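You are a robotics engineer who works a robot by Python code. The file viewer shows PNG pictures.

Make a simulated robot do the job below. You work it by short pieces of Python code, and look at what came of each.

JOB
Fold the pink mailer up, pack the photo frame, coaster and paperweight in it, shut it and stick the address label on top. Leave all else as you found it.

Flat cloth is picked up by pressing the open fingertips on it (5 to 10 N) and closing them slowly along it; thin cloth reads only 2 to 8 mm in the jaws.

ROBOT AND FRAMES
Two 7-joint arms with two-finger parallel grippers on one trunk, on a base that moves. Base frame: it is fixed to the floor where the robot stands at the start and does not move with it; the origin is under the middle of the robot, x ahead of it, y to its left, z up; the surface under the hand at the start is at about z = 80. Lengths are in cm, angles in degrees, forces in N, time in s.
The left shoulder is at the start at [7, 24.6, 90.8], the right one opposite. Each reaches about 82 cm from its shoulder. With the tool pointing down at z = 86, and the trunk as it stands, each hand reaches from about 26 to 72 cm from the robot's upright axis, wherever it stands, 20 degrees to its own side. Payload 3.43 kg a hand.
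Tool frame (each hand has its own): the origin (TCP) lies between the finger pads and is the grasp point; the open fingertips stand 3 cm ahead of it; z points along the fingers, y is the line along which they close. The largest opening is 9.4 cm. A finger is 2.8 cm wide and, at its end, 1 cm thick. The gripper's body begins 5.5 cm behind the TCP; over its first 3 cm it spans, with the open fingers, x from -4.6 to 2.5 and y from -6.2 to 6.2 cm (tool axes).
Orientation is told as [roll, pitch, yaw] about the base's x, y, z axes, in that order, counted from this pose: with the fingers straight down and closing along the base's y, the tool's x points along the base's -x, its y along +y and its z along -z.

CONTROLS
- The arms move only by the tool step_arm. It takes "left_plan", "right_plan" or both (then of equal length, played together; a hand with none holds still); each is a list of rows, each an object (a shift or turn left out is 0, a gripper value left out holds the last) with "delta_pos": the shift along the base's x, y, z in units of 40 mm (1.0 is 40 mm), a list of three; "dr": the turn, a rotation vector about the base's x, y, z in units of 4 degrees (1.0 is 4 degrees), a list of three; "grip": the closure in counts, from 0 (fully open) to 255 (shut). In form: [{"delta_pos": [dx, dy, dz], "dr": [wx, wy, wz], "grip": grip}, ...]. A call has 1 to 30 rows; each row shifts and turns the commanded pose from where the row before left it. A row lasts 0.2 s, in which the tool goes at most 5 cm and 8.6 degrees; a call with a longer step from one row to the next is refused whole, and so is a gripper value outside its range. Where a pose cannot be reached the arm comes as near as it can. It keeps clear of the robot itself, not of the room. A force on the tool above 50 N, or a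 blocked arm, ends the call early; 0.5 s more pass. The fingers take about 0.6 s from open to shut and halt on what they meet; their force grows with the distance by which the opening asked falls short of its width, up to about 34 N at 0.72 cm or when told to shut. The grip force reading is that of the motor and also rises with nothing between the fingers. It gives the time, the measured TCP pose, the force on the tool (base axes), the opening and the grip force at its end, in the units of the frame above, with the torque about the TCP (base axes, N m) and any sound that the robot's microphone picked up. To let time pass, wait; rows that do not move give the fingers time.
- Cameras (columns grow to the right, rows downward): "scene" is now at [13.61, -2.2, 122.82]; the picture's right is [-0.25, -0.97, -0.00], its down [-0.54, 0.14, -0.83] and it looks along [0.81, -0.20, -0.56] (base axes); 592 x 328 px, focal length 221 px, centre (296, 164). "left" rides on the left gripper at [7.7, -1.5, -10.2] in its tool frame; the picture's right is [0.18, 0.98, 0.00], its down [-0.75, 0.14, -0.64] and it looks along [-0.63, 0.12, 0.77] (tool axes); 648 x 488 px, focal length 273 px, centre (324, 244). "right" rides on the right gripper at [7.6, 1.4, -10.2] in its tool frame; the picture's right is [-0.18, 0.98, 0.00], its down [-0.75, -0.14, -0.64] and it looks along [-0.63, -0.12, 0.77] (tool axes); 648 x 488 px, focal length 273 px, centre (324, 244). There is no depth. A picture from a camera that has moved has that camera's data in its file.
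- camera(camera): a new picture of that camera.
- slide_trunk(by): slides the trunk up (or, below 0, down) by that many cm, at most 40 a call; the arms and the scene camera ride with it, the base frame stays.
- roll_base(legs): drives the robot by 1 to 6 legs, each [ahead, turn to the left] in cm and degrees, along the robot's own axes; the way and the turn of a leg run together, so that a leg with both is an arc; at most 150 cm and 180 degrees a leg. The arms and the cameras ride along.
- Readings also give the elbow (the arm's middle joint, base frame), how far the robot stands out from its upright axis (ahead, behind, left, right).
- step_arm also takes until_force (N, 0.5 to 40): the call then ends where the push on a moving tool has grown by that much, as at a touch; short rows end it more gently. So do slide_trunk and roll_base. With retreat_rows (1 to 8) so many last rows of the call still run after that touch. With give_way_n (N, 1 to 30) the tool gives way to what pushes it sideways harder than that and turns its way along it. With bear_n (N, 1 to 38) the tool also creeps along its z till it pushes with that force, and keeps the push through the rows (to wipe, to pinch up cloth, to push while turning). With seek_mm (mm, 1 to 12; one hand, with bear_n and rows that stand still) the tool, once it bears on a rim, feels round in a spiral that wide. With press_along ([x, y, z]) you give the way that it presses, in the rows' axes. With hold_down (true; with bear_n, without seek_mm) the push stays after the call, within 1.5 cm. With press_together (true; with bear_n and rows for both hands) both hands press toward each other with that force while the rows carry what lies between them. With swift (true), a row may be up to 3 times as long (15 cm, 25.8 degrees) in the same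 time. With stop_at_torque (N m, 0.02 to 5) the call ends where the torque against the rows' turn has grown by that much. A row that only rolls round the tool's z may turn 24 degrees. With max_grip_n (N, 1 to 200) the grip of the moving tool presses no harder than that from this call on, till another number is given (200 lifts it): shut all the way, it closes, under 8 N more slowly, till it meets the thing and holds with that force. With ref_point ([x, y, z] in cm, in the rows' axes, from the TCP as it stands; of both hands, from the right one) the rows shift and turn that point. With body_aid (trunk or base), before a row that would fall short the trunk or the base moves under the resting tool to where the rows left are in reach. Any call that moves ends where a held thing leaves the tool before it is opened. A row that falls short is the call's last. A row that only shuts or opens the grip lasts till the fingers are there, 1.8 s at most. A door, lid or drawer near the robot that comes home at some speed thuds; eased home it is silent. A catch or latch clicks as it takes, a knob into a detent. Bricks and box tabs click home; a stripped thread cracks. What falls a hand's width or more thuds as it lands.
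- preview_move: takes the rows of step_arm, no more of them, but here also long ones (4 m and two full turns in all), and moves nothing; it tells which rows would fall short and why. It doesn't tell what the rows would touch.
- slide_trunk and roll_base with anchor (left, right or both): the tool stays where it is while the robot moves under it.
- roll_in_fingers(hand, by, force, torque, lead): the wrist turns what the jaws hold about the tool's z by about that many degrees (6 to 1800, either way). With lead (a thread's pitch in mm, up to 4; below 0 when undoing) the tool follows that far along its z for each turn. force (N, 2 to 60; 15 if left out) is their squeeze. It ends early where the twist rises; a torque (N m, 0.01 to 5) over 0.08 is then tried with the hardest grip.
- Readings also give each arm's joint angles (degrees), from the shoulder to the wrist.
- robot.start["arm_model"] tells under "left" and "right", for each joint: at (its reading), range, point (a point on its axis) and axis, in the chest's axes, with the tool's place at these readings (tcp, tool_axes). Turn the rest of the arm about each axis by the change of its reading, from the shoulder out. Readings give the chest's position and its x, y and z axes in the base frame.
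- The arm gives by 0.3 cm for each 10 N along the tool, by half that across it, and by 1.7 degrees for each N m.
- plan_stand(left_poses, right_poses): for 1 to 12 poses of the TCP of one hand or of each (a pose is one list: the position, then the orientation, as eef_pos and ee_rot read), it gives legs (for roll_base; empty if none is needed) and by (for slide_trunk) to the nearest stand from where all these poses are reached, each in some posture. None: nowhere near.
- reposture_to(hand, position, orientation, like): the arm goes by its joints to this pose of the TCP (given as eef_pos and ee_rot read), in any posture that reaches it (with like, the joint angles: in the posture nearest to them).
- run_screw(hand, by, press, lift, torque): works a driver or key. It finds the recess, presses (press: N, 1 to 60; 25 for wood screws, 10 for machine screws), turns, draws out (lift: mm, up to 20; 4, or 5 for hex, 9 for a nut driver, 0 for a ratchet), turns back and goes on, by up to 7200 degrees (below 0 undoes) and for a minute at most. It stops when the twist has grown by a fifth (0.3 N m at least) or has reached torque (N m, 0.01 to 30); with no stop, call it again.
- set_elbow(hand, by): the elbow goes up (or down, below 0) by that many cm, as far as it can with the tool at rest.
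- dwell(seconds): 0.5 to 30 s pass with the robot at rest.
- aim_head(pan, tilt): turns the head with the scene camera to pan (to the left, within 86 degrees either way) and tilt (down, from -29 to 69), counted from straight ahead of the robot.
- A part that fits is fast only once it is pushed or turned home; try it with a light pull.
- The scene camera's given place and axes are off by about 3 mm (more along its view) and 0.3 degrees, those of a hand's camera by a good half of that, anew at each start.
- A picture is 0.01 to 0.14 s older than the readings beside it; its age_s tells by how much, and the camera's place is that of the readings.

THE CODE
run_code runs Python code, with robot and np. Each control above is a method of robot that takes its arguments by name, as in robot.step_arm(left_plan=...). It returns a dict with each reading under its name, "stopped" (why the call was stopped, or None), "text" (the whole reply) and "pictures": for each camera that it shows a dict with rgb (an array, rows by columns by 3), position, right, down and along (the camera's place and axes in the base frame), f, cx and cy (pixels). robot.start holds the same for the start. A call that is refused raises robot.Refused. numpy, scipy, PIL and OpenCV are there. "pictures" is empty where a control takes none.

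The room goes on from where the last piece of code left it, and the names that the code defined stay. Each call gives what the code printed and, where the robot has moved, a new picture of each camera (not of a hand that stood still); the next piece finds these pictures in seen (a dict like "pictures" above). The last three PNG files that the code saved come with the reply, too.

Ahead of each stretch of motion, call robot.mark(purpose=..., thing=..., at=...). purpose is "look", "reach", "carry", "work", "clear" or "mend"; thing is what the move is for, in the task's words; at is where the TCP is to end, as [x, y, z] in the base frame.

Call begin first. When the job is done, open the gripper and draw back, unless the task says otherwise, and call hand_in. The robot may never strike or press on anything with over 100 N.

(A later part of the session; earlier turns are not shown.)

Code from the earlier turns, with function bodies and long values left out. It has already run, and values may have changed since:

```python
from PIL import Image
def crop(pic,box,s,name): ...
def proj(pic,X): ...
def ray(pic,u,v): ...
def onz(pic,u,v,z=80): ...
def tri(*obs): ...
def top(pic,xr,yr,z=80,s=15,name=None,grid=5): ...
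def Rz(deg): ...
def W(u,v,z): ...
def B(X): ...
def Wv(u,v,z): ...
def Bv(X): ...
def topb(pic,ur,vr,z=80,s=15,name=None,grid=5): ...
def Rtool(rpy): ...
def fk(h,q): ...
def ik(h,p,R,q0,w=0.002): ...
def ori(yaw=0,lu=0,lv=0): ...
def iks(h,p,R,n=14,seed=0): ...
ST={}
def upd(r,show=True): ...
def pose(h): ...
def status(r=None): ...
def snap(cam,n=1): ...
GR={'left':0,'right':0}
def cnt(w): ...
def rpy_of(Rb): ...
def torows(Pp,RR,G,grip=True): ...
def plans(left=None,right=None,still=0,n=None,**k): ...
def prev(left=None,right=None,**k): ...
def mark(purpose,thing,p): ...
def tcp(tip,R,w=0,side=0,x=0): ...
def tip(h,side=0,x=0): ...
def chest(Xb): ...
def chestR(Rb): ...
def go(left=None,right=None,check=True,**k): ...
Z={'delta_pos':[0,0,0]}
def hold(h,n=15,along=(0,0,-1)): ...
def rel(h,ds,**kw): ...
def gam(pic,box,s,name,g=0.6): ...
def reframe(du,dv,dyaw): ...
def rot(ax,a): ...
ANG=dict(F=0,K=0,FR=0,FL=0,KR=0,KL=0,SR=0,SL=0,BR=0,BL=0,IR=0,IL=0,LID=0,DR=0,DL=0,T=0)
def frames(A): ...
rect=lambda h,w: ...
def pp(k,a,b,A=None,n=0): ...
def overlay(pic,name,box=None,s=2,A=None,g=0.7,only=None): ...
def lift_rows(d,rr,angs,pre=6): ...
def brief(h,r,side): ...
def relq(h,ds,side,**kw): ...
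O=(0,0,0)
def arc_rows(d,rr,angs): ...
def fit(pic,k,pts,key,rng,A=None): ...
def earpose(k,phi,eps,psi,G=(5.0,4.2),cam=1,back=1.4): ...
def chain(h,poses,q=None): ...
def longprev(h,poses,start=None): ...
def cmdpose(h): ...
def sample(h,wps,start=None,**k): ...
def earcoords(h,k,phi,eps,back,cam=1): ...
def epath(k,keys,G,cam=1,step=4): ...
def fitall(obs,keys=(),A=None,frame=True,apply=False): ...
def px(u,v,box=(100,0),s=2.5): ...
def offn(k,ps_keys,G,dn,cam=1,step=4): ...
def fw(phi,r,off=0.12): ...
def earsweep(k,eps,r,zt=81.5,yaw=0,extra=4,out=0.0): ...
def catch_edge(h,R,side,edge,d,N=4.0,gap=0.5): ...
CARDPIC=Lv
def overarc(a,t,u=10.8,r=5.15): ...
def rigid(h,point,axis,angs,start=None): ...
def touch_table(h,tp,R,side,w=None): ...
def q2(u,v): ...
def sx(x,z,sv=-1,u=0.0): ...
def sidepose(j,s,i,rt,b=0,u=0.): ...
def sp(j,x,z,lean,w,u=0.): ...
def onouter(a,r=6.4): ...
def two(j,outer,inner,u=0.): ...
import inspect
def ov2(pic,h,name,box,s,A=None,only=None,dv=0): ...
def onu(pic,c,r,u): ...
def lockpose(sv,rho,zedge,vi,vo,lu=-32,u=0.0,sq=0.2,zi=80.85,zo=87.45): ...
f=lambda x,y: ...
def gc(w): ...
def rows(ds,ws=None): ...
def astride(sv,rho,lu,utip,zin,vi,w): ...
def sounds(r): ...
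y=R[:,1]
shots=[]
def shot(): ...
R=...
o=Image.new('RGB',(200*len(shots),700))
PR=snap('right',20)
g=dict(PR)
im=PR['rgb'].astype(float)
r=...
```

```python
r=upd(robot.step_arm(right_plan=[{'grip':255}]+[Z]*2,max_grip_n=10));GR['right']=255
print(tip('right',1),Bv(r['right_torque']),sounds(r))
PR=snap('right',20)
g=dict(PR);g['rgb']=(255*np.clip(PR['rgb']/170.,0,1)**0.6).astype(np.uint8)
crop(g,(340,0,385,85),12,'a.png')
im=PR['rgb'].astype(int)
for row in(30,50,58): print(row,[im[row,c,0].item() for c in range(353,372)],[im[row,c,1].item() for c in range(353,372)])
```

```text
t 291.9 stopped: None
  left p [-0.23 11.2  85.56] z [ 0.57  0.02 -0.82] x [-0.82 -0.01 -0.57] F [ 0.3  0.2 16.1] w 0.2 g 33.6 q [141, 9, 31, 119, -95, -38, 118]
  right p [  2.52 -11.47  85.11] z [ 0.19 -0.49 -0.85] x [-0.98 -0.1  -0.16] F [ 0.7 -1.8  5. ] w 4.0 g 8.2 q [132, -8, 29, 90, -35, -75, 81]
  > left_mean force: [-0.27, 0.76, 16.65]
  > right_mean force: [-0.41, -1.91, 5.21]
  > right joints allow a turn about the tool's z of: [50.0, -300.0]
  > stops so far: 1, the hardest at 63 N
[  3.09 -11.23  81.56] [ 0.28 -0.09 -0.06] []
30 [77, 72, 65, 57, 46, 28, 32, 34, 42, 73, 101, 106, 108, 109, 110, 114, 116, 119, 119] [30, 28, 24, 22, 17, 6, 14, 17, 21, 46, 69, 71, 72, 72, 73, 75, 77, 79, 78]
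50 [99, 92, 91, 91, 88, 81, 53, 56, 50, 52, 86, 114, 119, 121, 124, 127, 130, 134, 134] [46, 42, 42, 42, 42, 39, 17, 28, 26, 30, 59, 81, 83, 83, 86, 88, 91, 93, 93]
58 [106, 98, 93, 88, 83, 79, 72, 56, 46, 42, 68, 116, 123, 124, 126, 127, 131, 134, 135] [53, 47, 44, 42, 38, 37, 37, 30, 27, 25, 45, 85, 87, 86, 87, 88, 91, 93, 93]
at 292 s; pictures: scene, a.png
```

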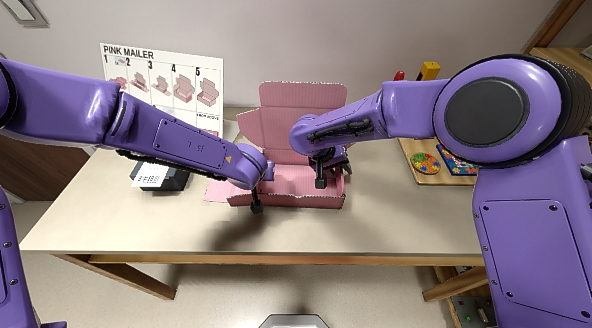

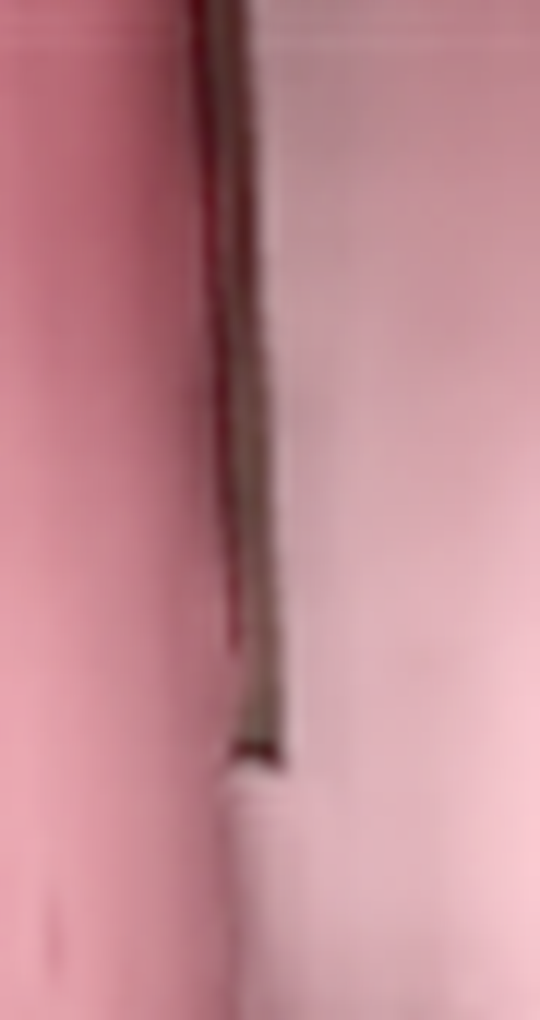

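```python
im=topb(CARDPIC,(6,18),(8,20),z=80.2,s=70,grid=1)
a=np.asarray(im).astype(float);Image.fromarray((255*np.clip(a/220,0,1)**0.6).astype(np.uint8)).save('a.png')
PL=snap('left',6)
g=dict(PL);g['rgb']=(255*np.clip(PL['rgb']/170.,0,1)**0.6).astype(np.uint8)
crop(g,(340,110,648,230),3.4,'b.png')
print(B(PL['position']))
```

```text
[-12.24   9.41  89.52]
at 292 s; pictures: a.png, b.png
```

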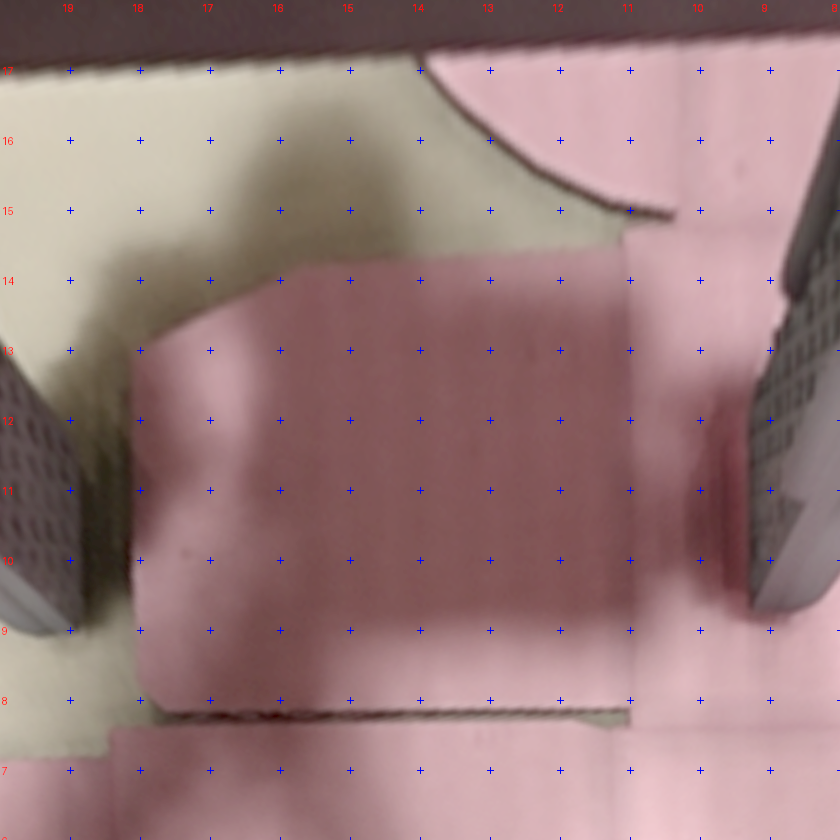

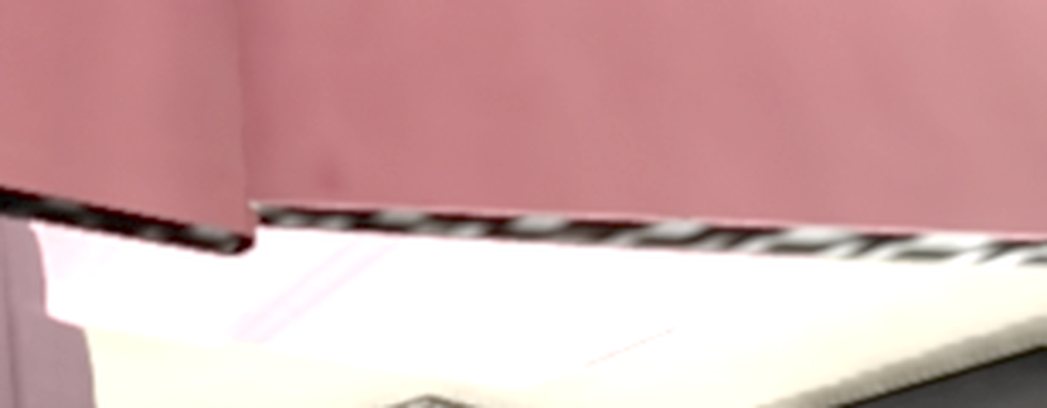

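```python
def astride2(sv,rho,lu,utip,zin,vi=11.32,vo=12.02,ro=0.3):
    """inner tip corner on the inner wall's foot, outer finger on the outer wall's top"""
    R=rot([1,0,0],sv*rho)@ori(0,lu=lu);y=R[:,1]*(-sv)   # y: from the outer finger to the inner one
    c=np.array([utip,sv*vi,zin])-R[:,0]*0;t=c-1.0*R[:,0]*np.array([0,1,0]) # corner leads the centre in v
    w=(t-np.array([0,sv*vo,87.35]))@y+ro
    return (tcp(t,R,w,-sv),R,w)
print(astride2(-1,30,-10,3.1,81.56)[::2],pose('right')[0],astride2(-1,15,-35.5,1.71,82.11)[::2])
wp=[astride2(-1,30-15*t,-10-25*t,3.1+0.5*t,81.6+0.65*t) for t in np.linspace(0,1,6)[1:]]
for p,R,w in wp:
    e=p+R@np.array([2.6,0,-5.65]);y=R[:,1];print(p,round(w,2),'edge z at crease',(e[2]+(-11.35-e[1])/y[1]*y[2]).round(2),'cam',p+R@[7.6,1.4,-10.2])
prev(right=[x[:2] for x in wp],v=0.7,w=3.5)
pL,RL=pose('left')
RLp=ori(0,lu=-34)
lw=[(pL+[-0.8,0,0.6],RL,1.6),(pL+[-3.0,0,3.2],RLp,1.6),(tcp([-4.5,9.6,89.2],RLp),RLp,0.6),(tcp([-8.45,7.5,88.4],RLp),RLp,0),(tcp([-8.45,7.5,87.0],RLp),RLp,0)]
prev(left=lw,v=2.0)
```

```text
(array([  2.58, -11.43,  85.09]), np.float64(3.8764096492393194)) [  2.52 -11.47  85.11] (array([ -0.03, -11.73,  84.79]), np.float64(2.4775356136672895))
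[  2.42 -11.48  85.12] 3.58 edge z at crease 90.43 cam [-7.56 -6.65 91.51]
[  2.27 -11.54  85.11] 3.3 edge z at crease 89.86 cam [-8.36 -7.42 90.92]
[  2.13 -11.6   85.07] 3.02 edge z at crease 89.28 cam [-9.07 -8.13 90.2 ]
[  2.   -11.66  85.01] 2.73 edge z at crease 88.69 cam [-9.68 -8.77 89.37]
[  1.88 -11.71  84.94] 2.44 edge z at crease 88.09 cam [-10.2   -9.33  88.44]
9 rows
every row is in reach
8 rows
every row is in reach
at 292 s; pictures: scene
```

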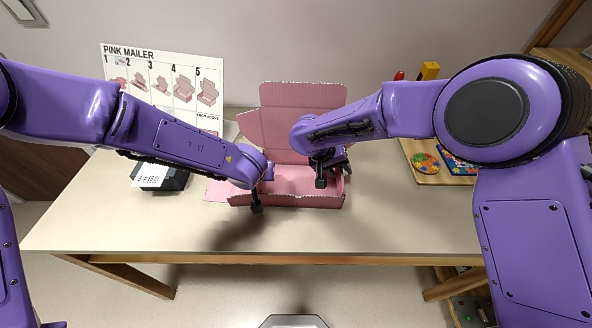

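```python
GR['right']=cnt(3.85)
mark('work','mailer: right inner wall against the ears',wp[-1][0])
r=go(right=[(p,R,w+0.02) for p,R,w in wp],v=0.7,w=3.5,until_force=16,max_grip_n=200)
r=upd(robot.step_arm(right_plan=[{'grip':255}]+[Z]*2,max_grip_n=22));GR['right']=255
print(tip('right',1),Bv(r['right_torque']),sounds(r))
```

```text
t 295.1 stopped: None
  left p [-0.23 11.16 85.56] z [ 0.57  0.02 -0.82] x [-0.82 -0.01 -0.57] F [ 0.7  1.  16.3] w 0.2 g 33.5 q [141, 9, 31, 119, -96, -38, 118]
  right p [  2.06 -11.6   85.02] z [ 0.57 -0.19 -0.8 ] x [-0.82 -0.14 -0.55] F [ 2.1 -0.7  4.8] w 2.27 g 24.9 q [146, -8, 22, 115, -81, -34, 109]
  > right joints allow a turn about the tool's z of: [40.0, -280.0]
  > stops so far: 1, the hardest at 63 N
t 296.1 stopped: None
  left p [-0.24 11.16 85.56] z [ 0.56  0.01 -0.83] x [-0.83 -0.01 -0.56] F [-0.6  0.4 16.7] w 0.2 g 33.6 q [141, 9, 31, 119, -95, -38, 117]
  right p [  2.04 -11.59  85.02] z [ 0.58 -0.18 -0.8 ] x [-0.82 -0.14 -0.56] F [ 0.9 -4.2  6.8] w 2.26 g 20.7 q [146, -8, 22, 115, -81, -34, 109]
  > left_mean force: [-0.48, 0.68, 16.45]
  > right_mean force: [0.27, -3.27, 6.53]
  > right joints allow a turn about the tool's z of: [40.0, -280.0]
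  > stops so far: 1, the hardest at 63 N
[  3.75 -11.04  82.37] [ 1.13 -0.1   0.14] []
at 296 s; pictures: scene, right
```

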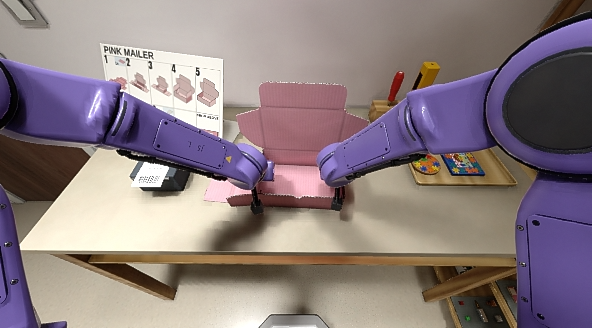

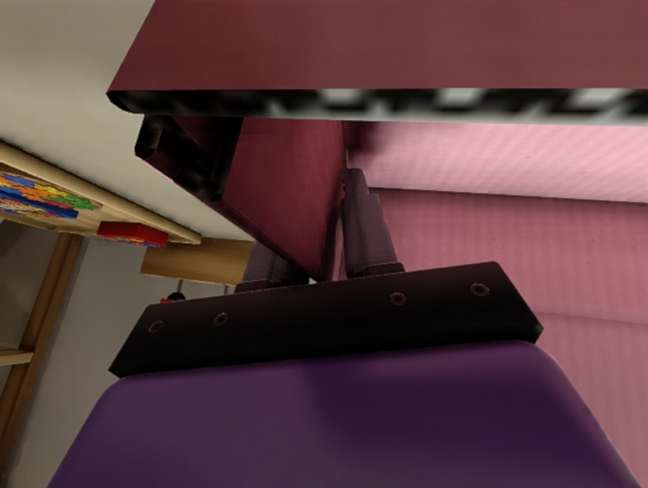

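```python
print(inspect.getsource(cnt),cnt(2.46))
pL,RL=pose('left');RLp=ori(0,lu=-34)
mark('clear','mailer: left back ear',pL+[-3,0,3.2])
r=upd(robot.step_arm(left_plan=[{'grip':cnt(1.8),'delta_pos':[0,0,0.4/4]}]),False);GR['left']=cnt(1.8)
print(pose('left')[0],Bv(ST['left_contact_force']),ST['left_gripper_width'])
lw=[(pL+[-0.9,0,1.0],RLp,1.8),(pL+[-3.0,0,3.6],RLp,1.8),(tcp([-4.5,9.6,89.3],RLp),RLp,0.6),(tcp([-8.4,7.0,88.4],RLp),RLp,0)]
mark('reach','mailer: front wall',tcp([-8.4,7.0,87.3],RLp))
r=go(left=lw,v=2.0,smooth=0.4)
PS=snap('scene',6);PL=snap('left',3);PR=snap('right',3)
overlay(PS,'a.png',(225,70,380,215),6,A={'F':84,'K':90.3},only=['F','K','LID','T'])
crop(PL,(0,0,648,488),1.5,'b.png')
print(tip('left'))
```

```text
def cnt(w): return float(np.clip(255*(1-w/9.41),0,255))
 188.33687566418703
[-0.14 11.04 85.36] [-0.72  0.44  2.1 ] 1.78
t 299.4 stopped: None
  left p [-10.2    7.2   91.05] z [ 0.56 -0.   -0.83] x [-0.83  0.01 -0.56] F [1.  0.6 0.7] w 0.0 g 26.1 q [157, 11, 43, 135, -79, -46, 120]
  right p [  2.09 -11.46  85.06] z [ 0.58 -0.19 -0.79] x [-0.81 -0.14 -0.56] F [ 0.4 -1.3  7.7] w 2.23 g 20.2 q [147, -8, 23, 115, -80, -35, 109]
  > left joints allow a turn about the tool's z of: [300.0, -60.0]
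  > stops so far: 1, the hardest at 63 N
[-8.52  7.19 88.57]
at 299 s; pictures: scene, left, a.png, b.png
```

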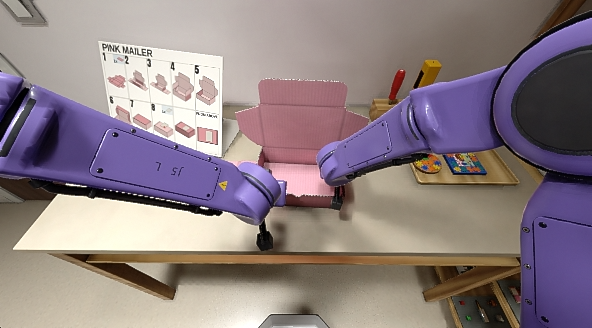

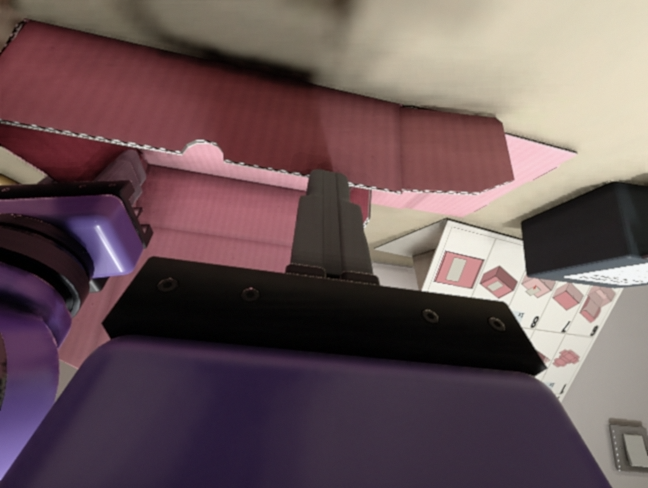

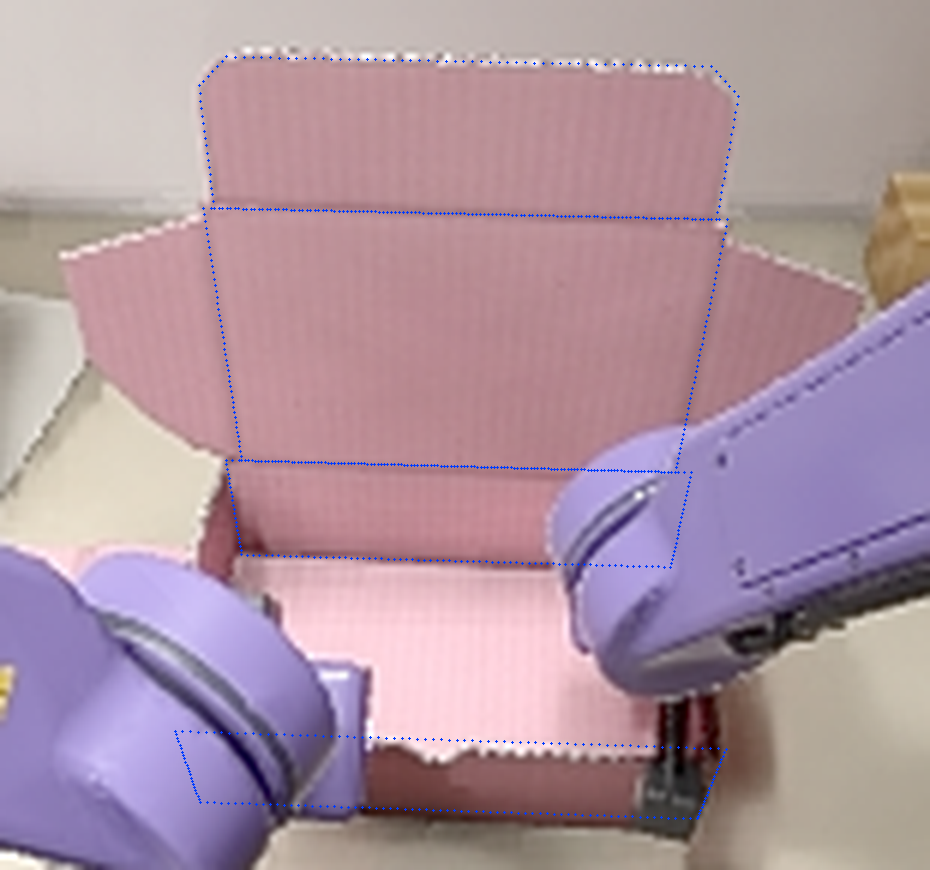

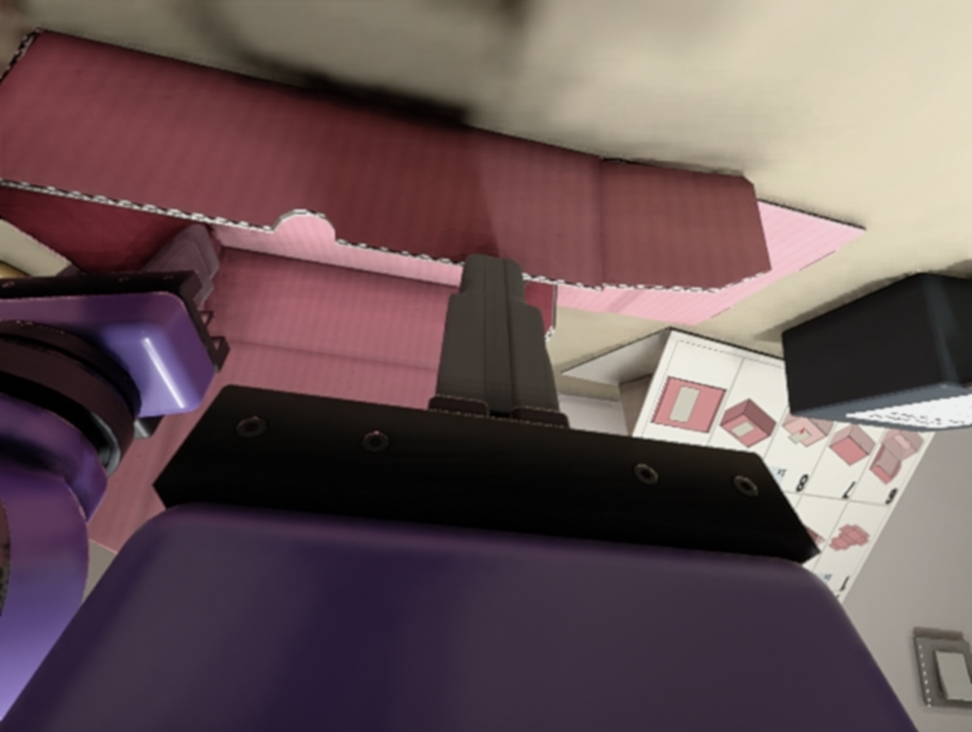

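```python
for c,r_ in [(20,186),(250,222),(420,258),(560,282)]: print('front top',B(onz(PL,c/1.5,r_/1.5,87.32)))
for c,r_ in [(42,30),(300,88),(600,157)]: print('front foot',B(onz(PL,c/1.5,r_/1.5,80.05)))
mark('work','mailer: front wall upright',tcp([-7.7,7.1,87.3],RLp))
r=rel('left',[[0,0,-0.5]]+[[0,0,-0.15]]*9,until_force=7)
print(tip('left'))
PR0=snap('right',2)
```

```text
front top [-8.91 -8.38 87.32]
front top [-9.11 -1.24 87.32]
front top [-8.64  4.5  87.32]
front top [-8.61  9.82 87.32]
front foot [ -8.11 -11.06  80.05]
front foot [-7.93 -1.54 80.05]
front foot [-7.6  11.68 80.05]
t 301.9 stopped: stopped in row 10 (left hand): the force on the tool changed by as much as was asked; the commanded pose now lies on the row's line, as far along as the tool got
  left p [-10.12   7.14  89.63] z [ 0.56 -0.   -0.83] x [-0.83  0.01 -0.56] F [-1.1  0.4  2.4] w 0.0 g 26.3 q [156, 9, 42, 135, -83, -44, 124]
  right p [  2.16 -11.4   85.21] z [ 0.58 -0.16 -0.8 ] x [-0.81 -0.12 -0.57] F [-0.7 -1.9  3.2] w 2.11 g 18.9 q [147, -8, 22, 116, -82, -33, 110]
  > left joints allow a turn about the tool's z of: [300.0, -50.0]
  > stops so far: 1, the hardest at 63 N
  > stopped in row 10 (left hand): the force on the tool changed by as much as was asked; the commanded pose now lies on the row's line, as far along as the tool got
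[-8.43  7.14 87.15]
at 302 s; pictures: scene, left
```

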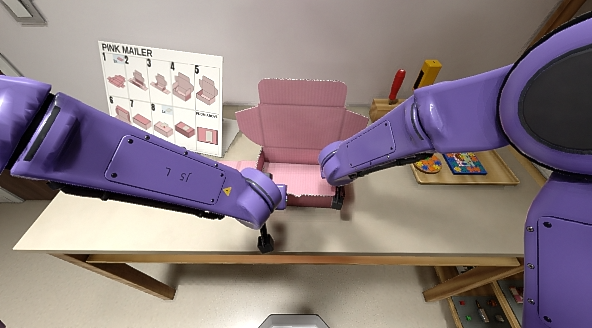

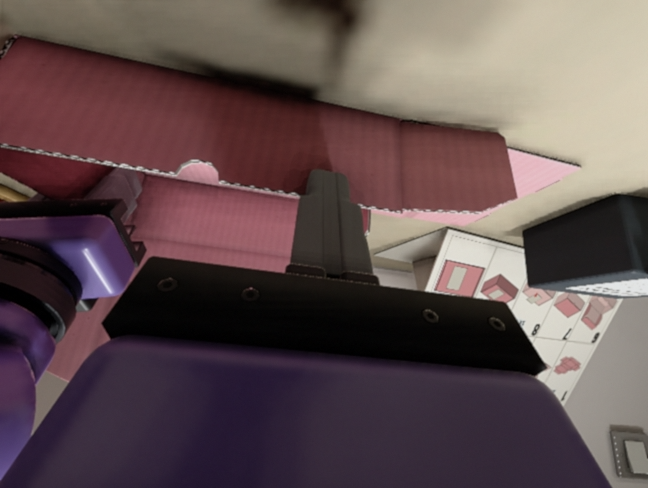

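```python
r=rel('left',[[0.03,0,-0.2],[0.1,0,-0.1]]+[[0.16,0,0]]*4+[O]*2,until_force=20)
print(tip('left'),sounds(r))
PR=snap('right',4)
o=Image.new('RGB',(1000,1000))
for i,P_ in enumerate((PR0,PR)):
    o.paste(Image.fromarray((255*np.clip(P_['rgb']/170.,0,1)**0.55).astype(np.uint8)).crop((60,60,460,260)).resize((1000,500),Image.LANCZOS),(0,500*i))
o.save('a.png')
```

```text
t 303.7 stopped: None
  left p [-9.58  7.23 89.75] z [ 0.56  0.   -0.83] x [-0.83  0.   -0.56] F [-6.4  3.5  7.3] w 0.0 g 26.6 q [155, 9, 42, 134, -83, -44, 123]
  right p [  2.19 -11.62  85.18] z [ 0.59 -0.16 -0.79] x [-0.81 -0.13 -0.57] F [ 2.3 -4.   2.6] w 2.05 g 18.5 q [147, -8, 22, 116, -83, -33, 111]
  > left_mean force: [-5.59, 4.63, 7.68]
  > right_mean force: [1.69, -4.42, 1.77]
  > left joints allow a turn about the tool's z of: [290.0, -60.0]
  > stops so far: 1, the hardest at 63 N
[-7.9   7.23 87.27] []
at 304 s; pictures: scene, left, a.png
```

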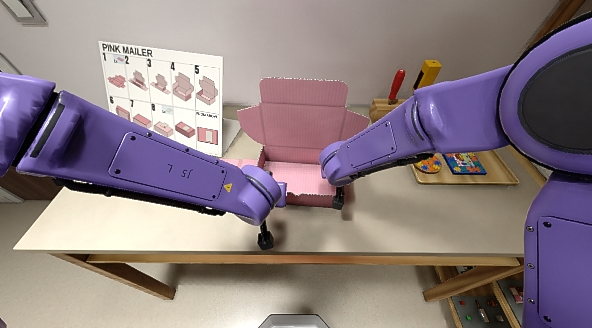

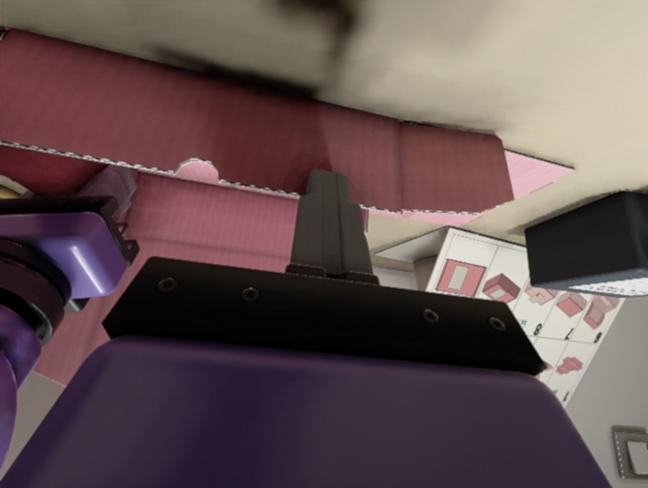

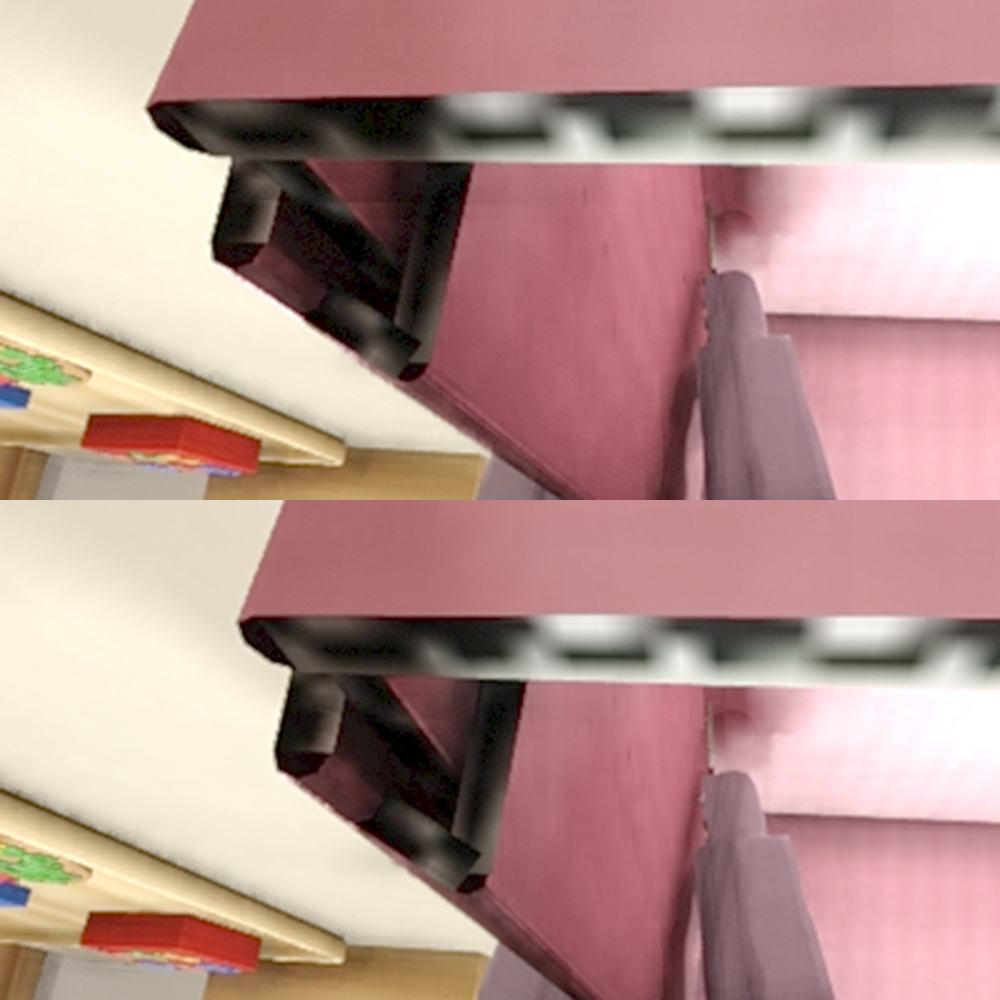

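```python
r=upd(robot.step_arm(right_plan=[{'grip':255}],max_grip_n=10),False)
print(ST['right_gripper_width'],ST['right_finger_force'])
r=rel('left',[[0,-0.05,-0.35]]*2+[[0.15,0,0]]*4+[O]*2,until_force=30)
print(tip('left'),sounds(r))
PR0=PR;PR=snap('right',4)
o=Image.new('RGB',(1000,1000))
for i,P_ in enumerate((PR0,PR)):
    o.paste(Image.fromarray((255*np.clip(P_['rgb']/170.,0,1)**0.55).astype(np.uint8)).crop((60,60,460,260)).resize((1000,500),Image.LANCZOS),(0,500*i))
o.save('a.png')
```

```text
2.14 11.9
t 306.4 stopped: None
  left p [-9.03  7.13 89.76] z [ 0.58  0.   -0.82] x [-0.82  0.   -0.58] F [-6.5  6.8 25.8] w 0.0 g 26.7 q [155, 8, 41, 133, -85, -44, 124]
  right p [  2.03 -11.62  85.14] z [ 0.58 -0.17 -0.8 ] x [-0.81 -0.13 -0.57] F [ 3.8 -6.7  1.3] w 2.15 g 10.6 q [147, -8, 22, 115, -82, -33, 110]
  > left_mean force: [-8.4, 9.13, 25.67]
  > right_mean force: [2.77, -6.89, -0.54]
  > left joints allow a turn about the tool's z of: [290.0, -60.0]
  > stops so far: 1, the hardest at 63 N
[-7.3   7.13 87.31] []
at 306 s; pictures: scene, left, a.png
```

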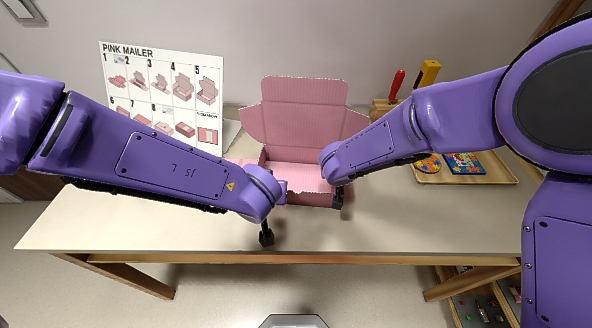

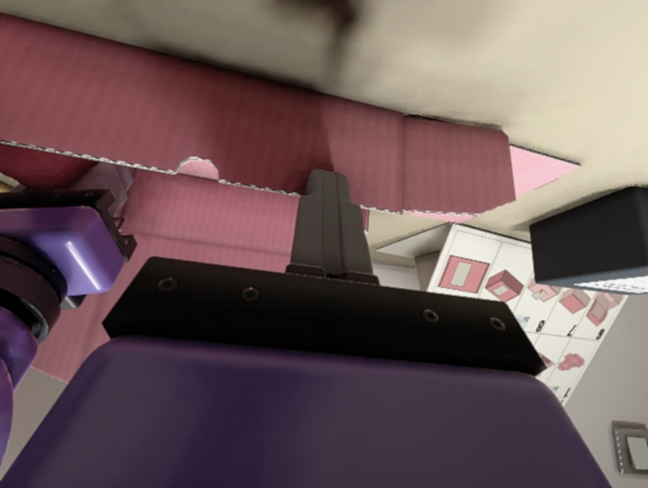

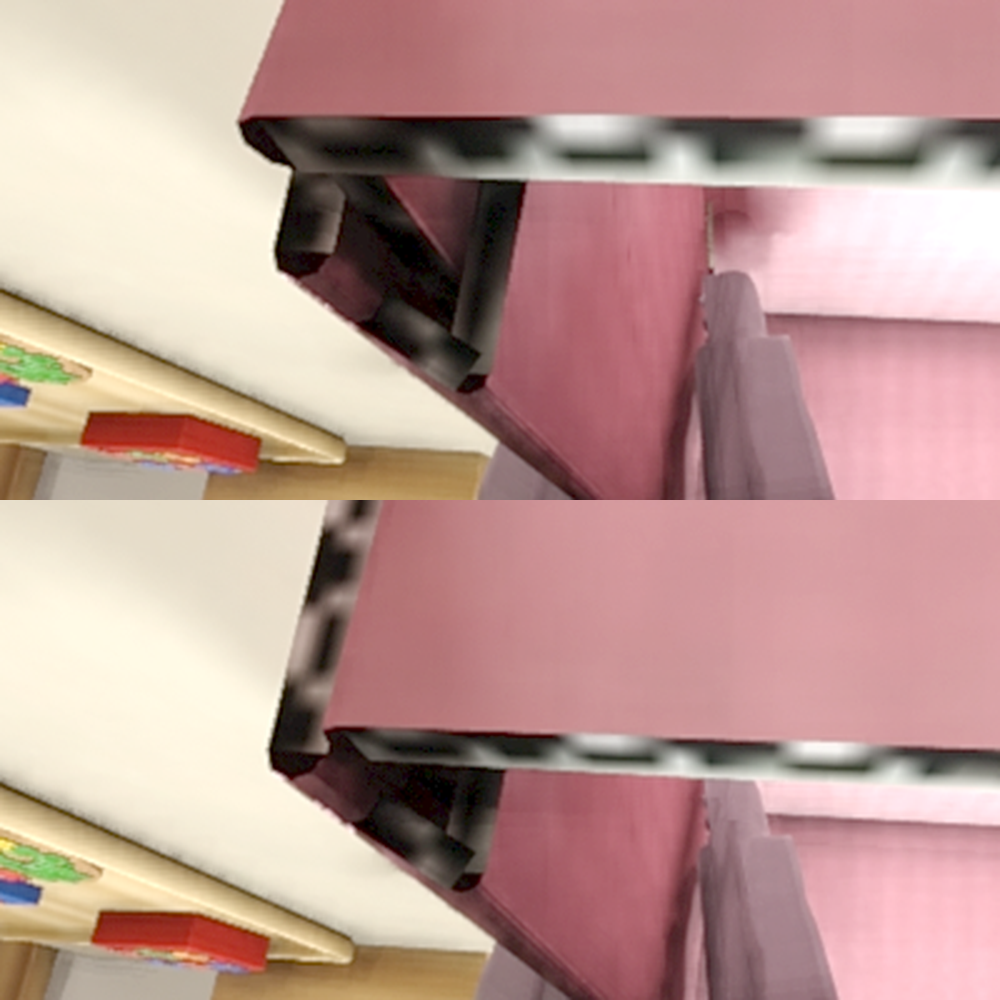

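```python
mark('work','mailer: right inner wall, top down',pose('right')[0]-[0,0,0.6])
r=rel('right',[[0,-0.1,-0.3]]+[[0,0,-0.2]]*7+[O]*2,until_force=34)
print(tip('right',1),Bv(r['right_torque']),sounds(r))
PR0=PR;PR=snap('right',4)
o=Image.new('RGB',(1000,1000))
for i,P_ in enumerate((PR0,PR)):
    o.paste(Image.fromarray((255*np.clip(P_['rgb']/170.,0,1)**0.55).astype(np.uint8)).crop((60,100,460,300)).resize((1000,500),Image.LANCZOS),(0,500*i))
o.save('a.png')
PS=snap('scene',6)
overlay(PS,'b.png',(225,60,380,215),6,A={'F':90,'K':87},only=['F','K','LID','T'])
```

```text
t 308.7 stopped: None
  left p [-9.01  7.13 89.75] z [ 0.58  0.   -0.82] x [-0.82  0.   -0.58] F [-2.6  3.5 24.1] w 0.0 g 26.6 q [154, 8, 41, 133, -85, -44, 125]
  right p [  2.07 -11.7   84.53] z [ 0.57 -0.18 -0.8 ] x [-0.82 -0.13 -0.56] F [ 6.  -4.6 28.3] w 2.32 g 11.9 q [146, -9, 22, 115, -81, -33, 110]
  > left_mean force: [-0.92, 4.84, 23.11]
  > right_mean force: [2.68, -6.84, 29.42]
  > right joints allow a turn about the tool's z of: [60.0, -280.0]
  > heard: click, click
  > stops so far: 1, the hardest at 63 N
[  3.79 -11.11  81.88] [ 0.55  0.84 -0.21] ['heard: click, click']
at 309 s; pictures: scene, right, a.png, b.png
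```

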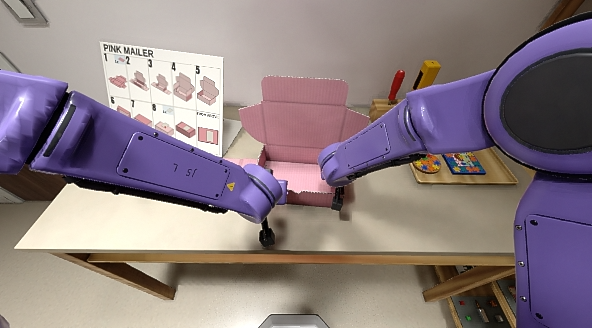

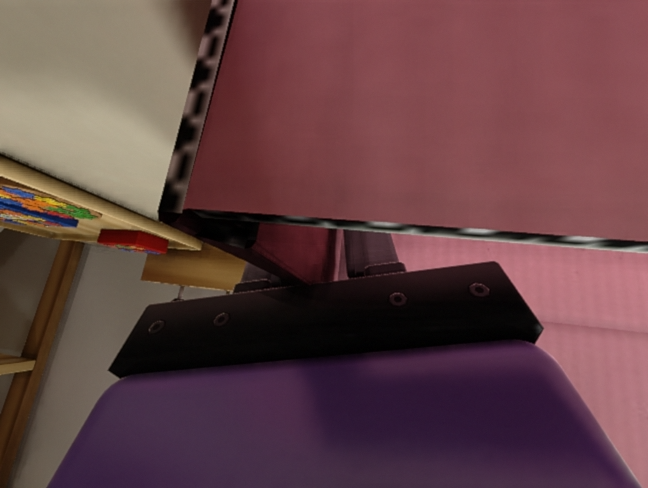

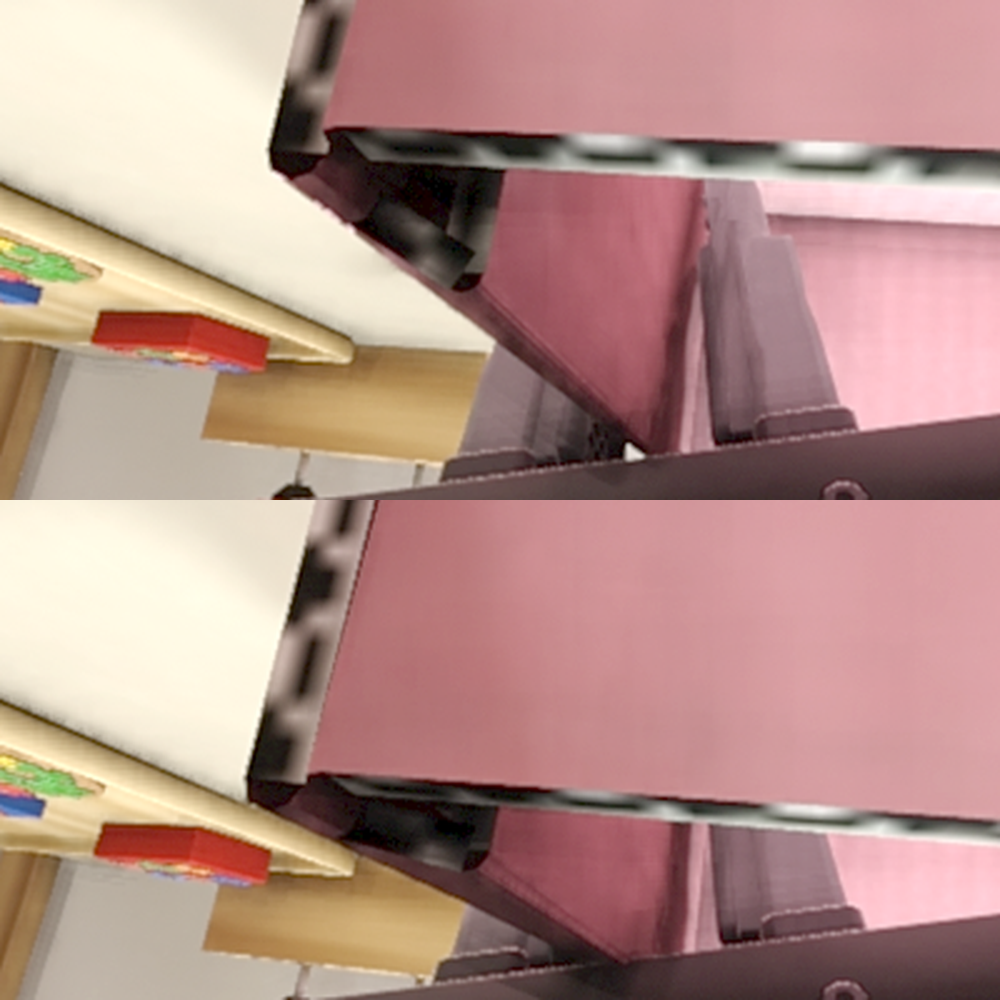

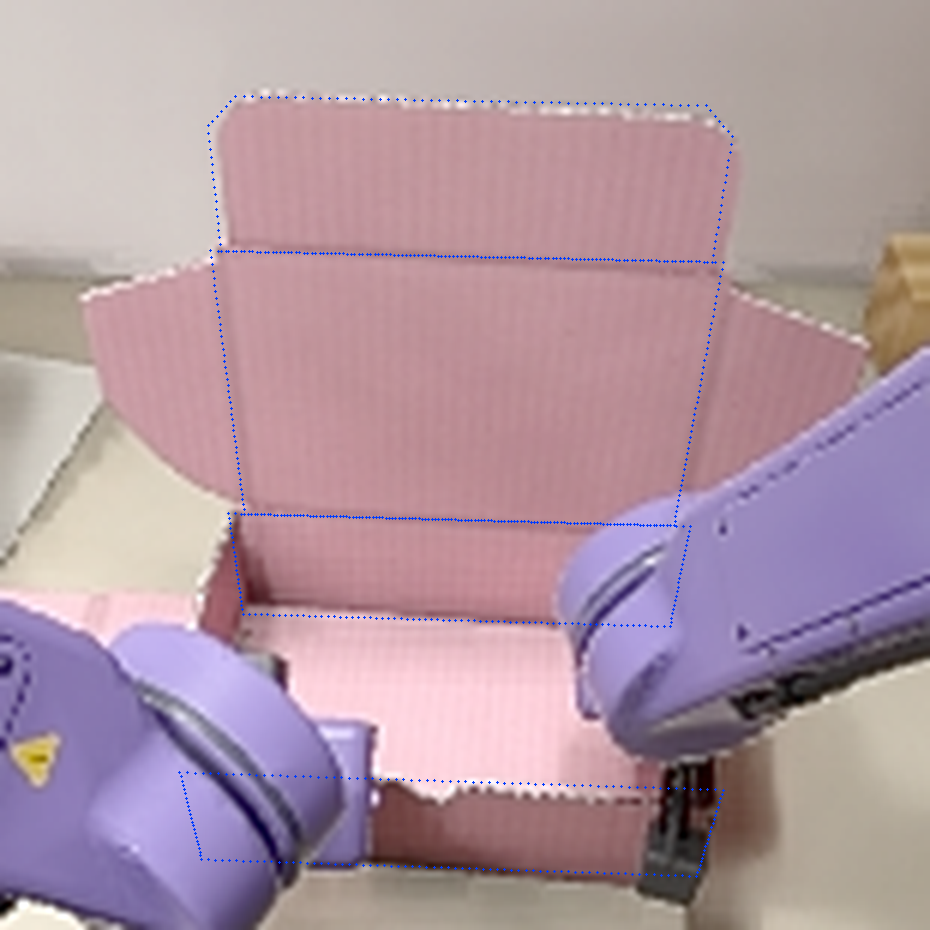

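```python
r=upd(robot.step_arm(right_plan=[{'grip':255}]+[Z]*3,max_grip_n=22,bear_n=24,hold_down=True,press_along=[0,0,-1]))
PL=snap('left',6);PS=snap('scene',8)
ANG.update(F=90,K=88,FR=90,KR=90,SR=90,BR=90,IR=90,KL=86,FL=-5)
overlay(PL,'a.png',(0,0,648,330),1.9,only=['F','FL','SL','BL','IL','base','KL','K'])
overlay(PS,'b.png',(190,65,390,215),6,only=['F','FL','SL','BL','IL','KL','K','LID','T','DL'])
```

```text
t 309.6 stopped: None
  left p [-9.01  7.12 89.76] z [ 0.58  0.   -0.82] x [-0.82  0.   -0.58] F [-2.5  5.6 22.2] w 0.0 g 26.6 q [154, 8, 41, 133, -85, -44, 125]
  right p [  2.06 -11.7   84.52] z [ 0.57 -0.17 -0.8 ] x [-0.82 -0.12 -0.56] F [ 2.4 -6.3 21.4] w 2.21 g 19.5 q [146, -8, 22, 115, -81, -32, 110]
  > left_mean force: [-1.08, 4.99, 23.12]
  > right_mean force: [1.13, -5.96, 24.79]
  > right joints allow a turn about the tool's z of: [50.0, -280.0]
  > stops so far: 1, the hardest at 63 N
at 310 s; pictures: scene, a.png, b.png
```

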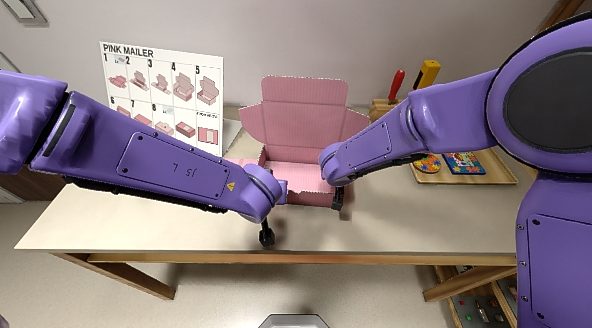

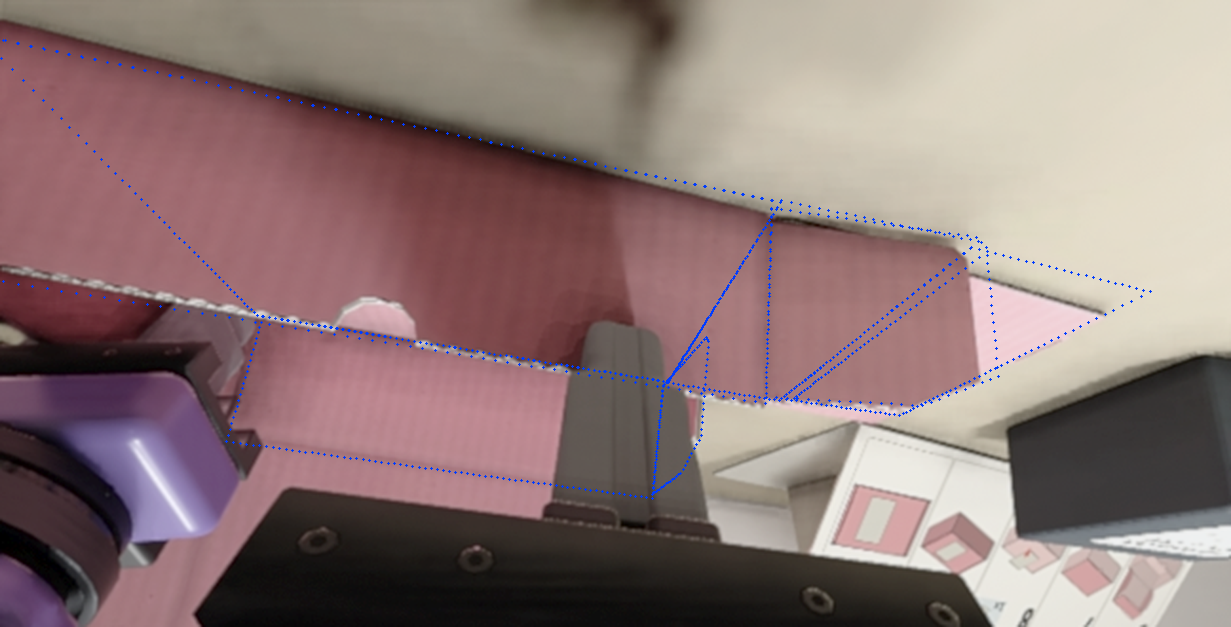

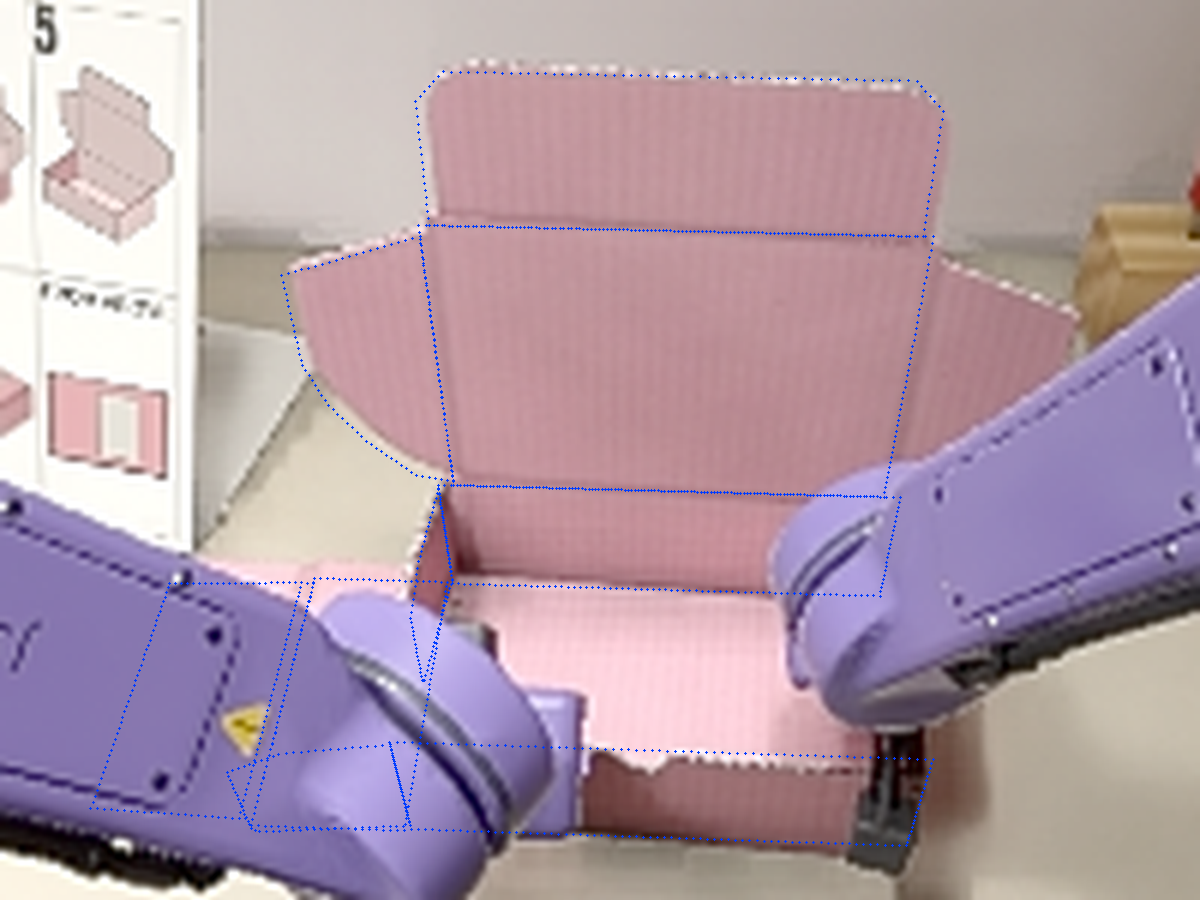

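```python
PR=snap('right',3)
k=1.9
obs=[(PL,'IL',7.15,-7.05,1103/k,314/k),(PL,'F',0,11.55,772/k,213/k),(PL,'F',7.25,11.55,766/k,402/k),(PL,'F',7.25,0,377/k,336/k),(PL,'FL',7.3,5.4,980/k,380/k),(PL,'FL',4.8,6.7,903/k,411/k),
 (PS,'LID',14.85,10.75,190+428/6,65+215/6),(PS,'LID',14.85,-10.75,190+938/6,65+243/6),(PS,'K',0,11.55,190+457/6,65+570/6)]
x=fitall(obs,keys=('F','FL','K'))
print(B(onz(PL,0,20/k,80.03)),B(onz(PL,400/k,120/k,80.03)),B(onz(PL,772/k,213/k,80.03)))
print(onu(PR,170,216,-7.9),tip('right',1))
```

```text
du,dv,dyaw [ 0.1  -0.2  -3.32] {'F': np.float64(88.0), 'FL': np.float64(-5.5), 'K': np.float64(87.9)} res [ 2.5  0.7 -2.   2.9 -0.1  4.5 -4.6  0.8  0.4  4.5  4.7  2.   1.6  0.1  2.3  0.2  1.6  0.6]
[ -8.21 -10.8   80.03] [-7.67 -0.43 80.03] [-7.04 11.81 80.03]
[ -7.9  -11.44  87.38] [  3.77 -11.13  81.88]
at 310 s; pictures: none, as the robot has not moved
```

```python
reframe(0.07,-0.15,-3.1)
p0,R0=earsweep('FL',-18,5.8,zt=81.6)
pL,RL=cmdpose('left')
lw=[(pose('left')[0]+[-0.5,0.2,0.9],RL),(pose('left')[0]+[-2.0,5,0.3],ori(0,lu=-22)),(p0+[-0.4,-1,3.2],R0)]
print(p0,R0[:,2])
mark('reach','mailer: left front ear',p0)
r=go(left=lw,v=2.5,w=6,smooth=0.4)
PL=snap('left',4);PS=snap('scene',6)
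overlay(PL,'a.png',(0,0,648,330),1.9,only=['F','FL','SL','BL','IL','base','KL','K'])
```

```text
[-11.43  18.1   84.57] [ 0.15 -0.02 -0.99]
t 312.0 stopped: None
  left p [-11.82  17.07  87.34] z [ 0.13 -0.02 -0.99] x [-0.99 -0.   -0.13] F [ 0.   0.3 -0.1] w 0.0 g 26.5 q [148, 36, 32, 128, -50, -58, 73]
  right p [  2.62 -11.43  84.51] z [ 0.58 -0.14 -0.8 ] x [-0.81 -0.16 -0.56] F [-2.8 -7.  22.5] w 2.23 g 19.2 q [146, -8, 22, 115, -82, -32, 110]
  > left joints allow a turn about the tool's z of: [270.0, -180.0]
  > stops so far: 1, the hardest at 63 N
at 312 s; pictures: scene, left, a.png
```

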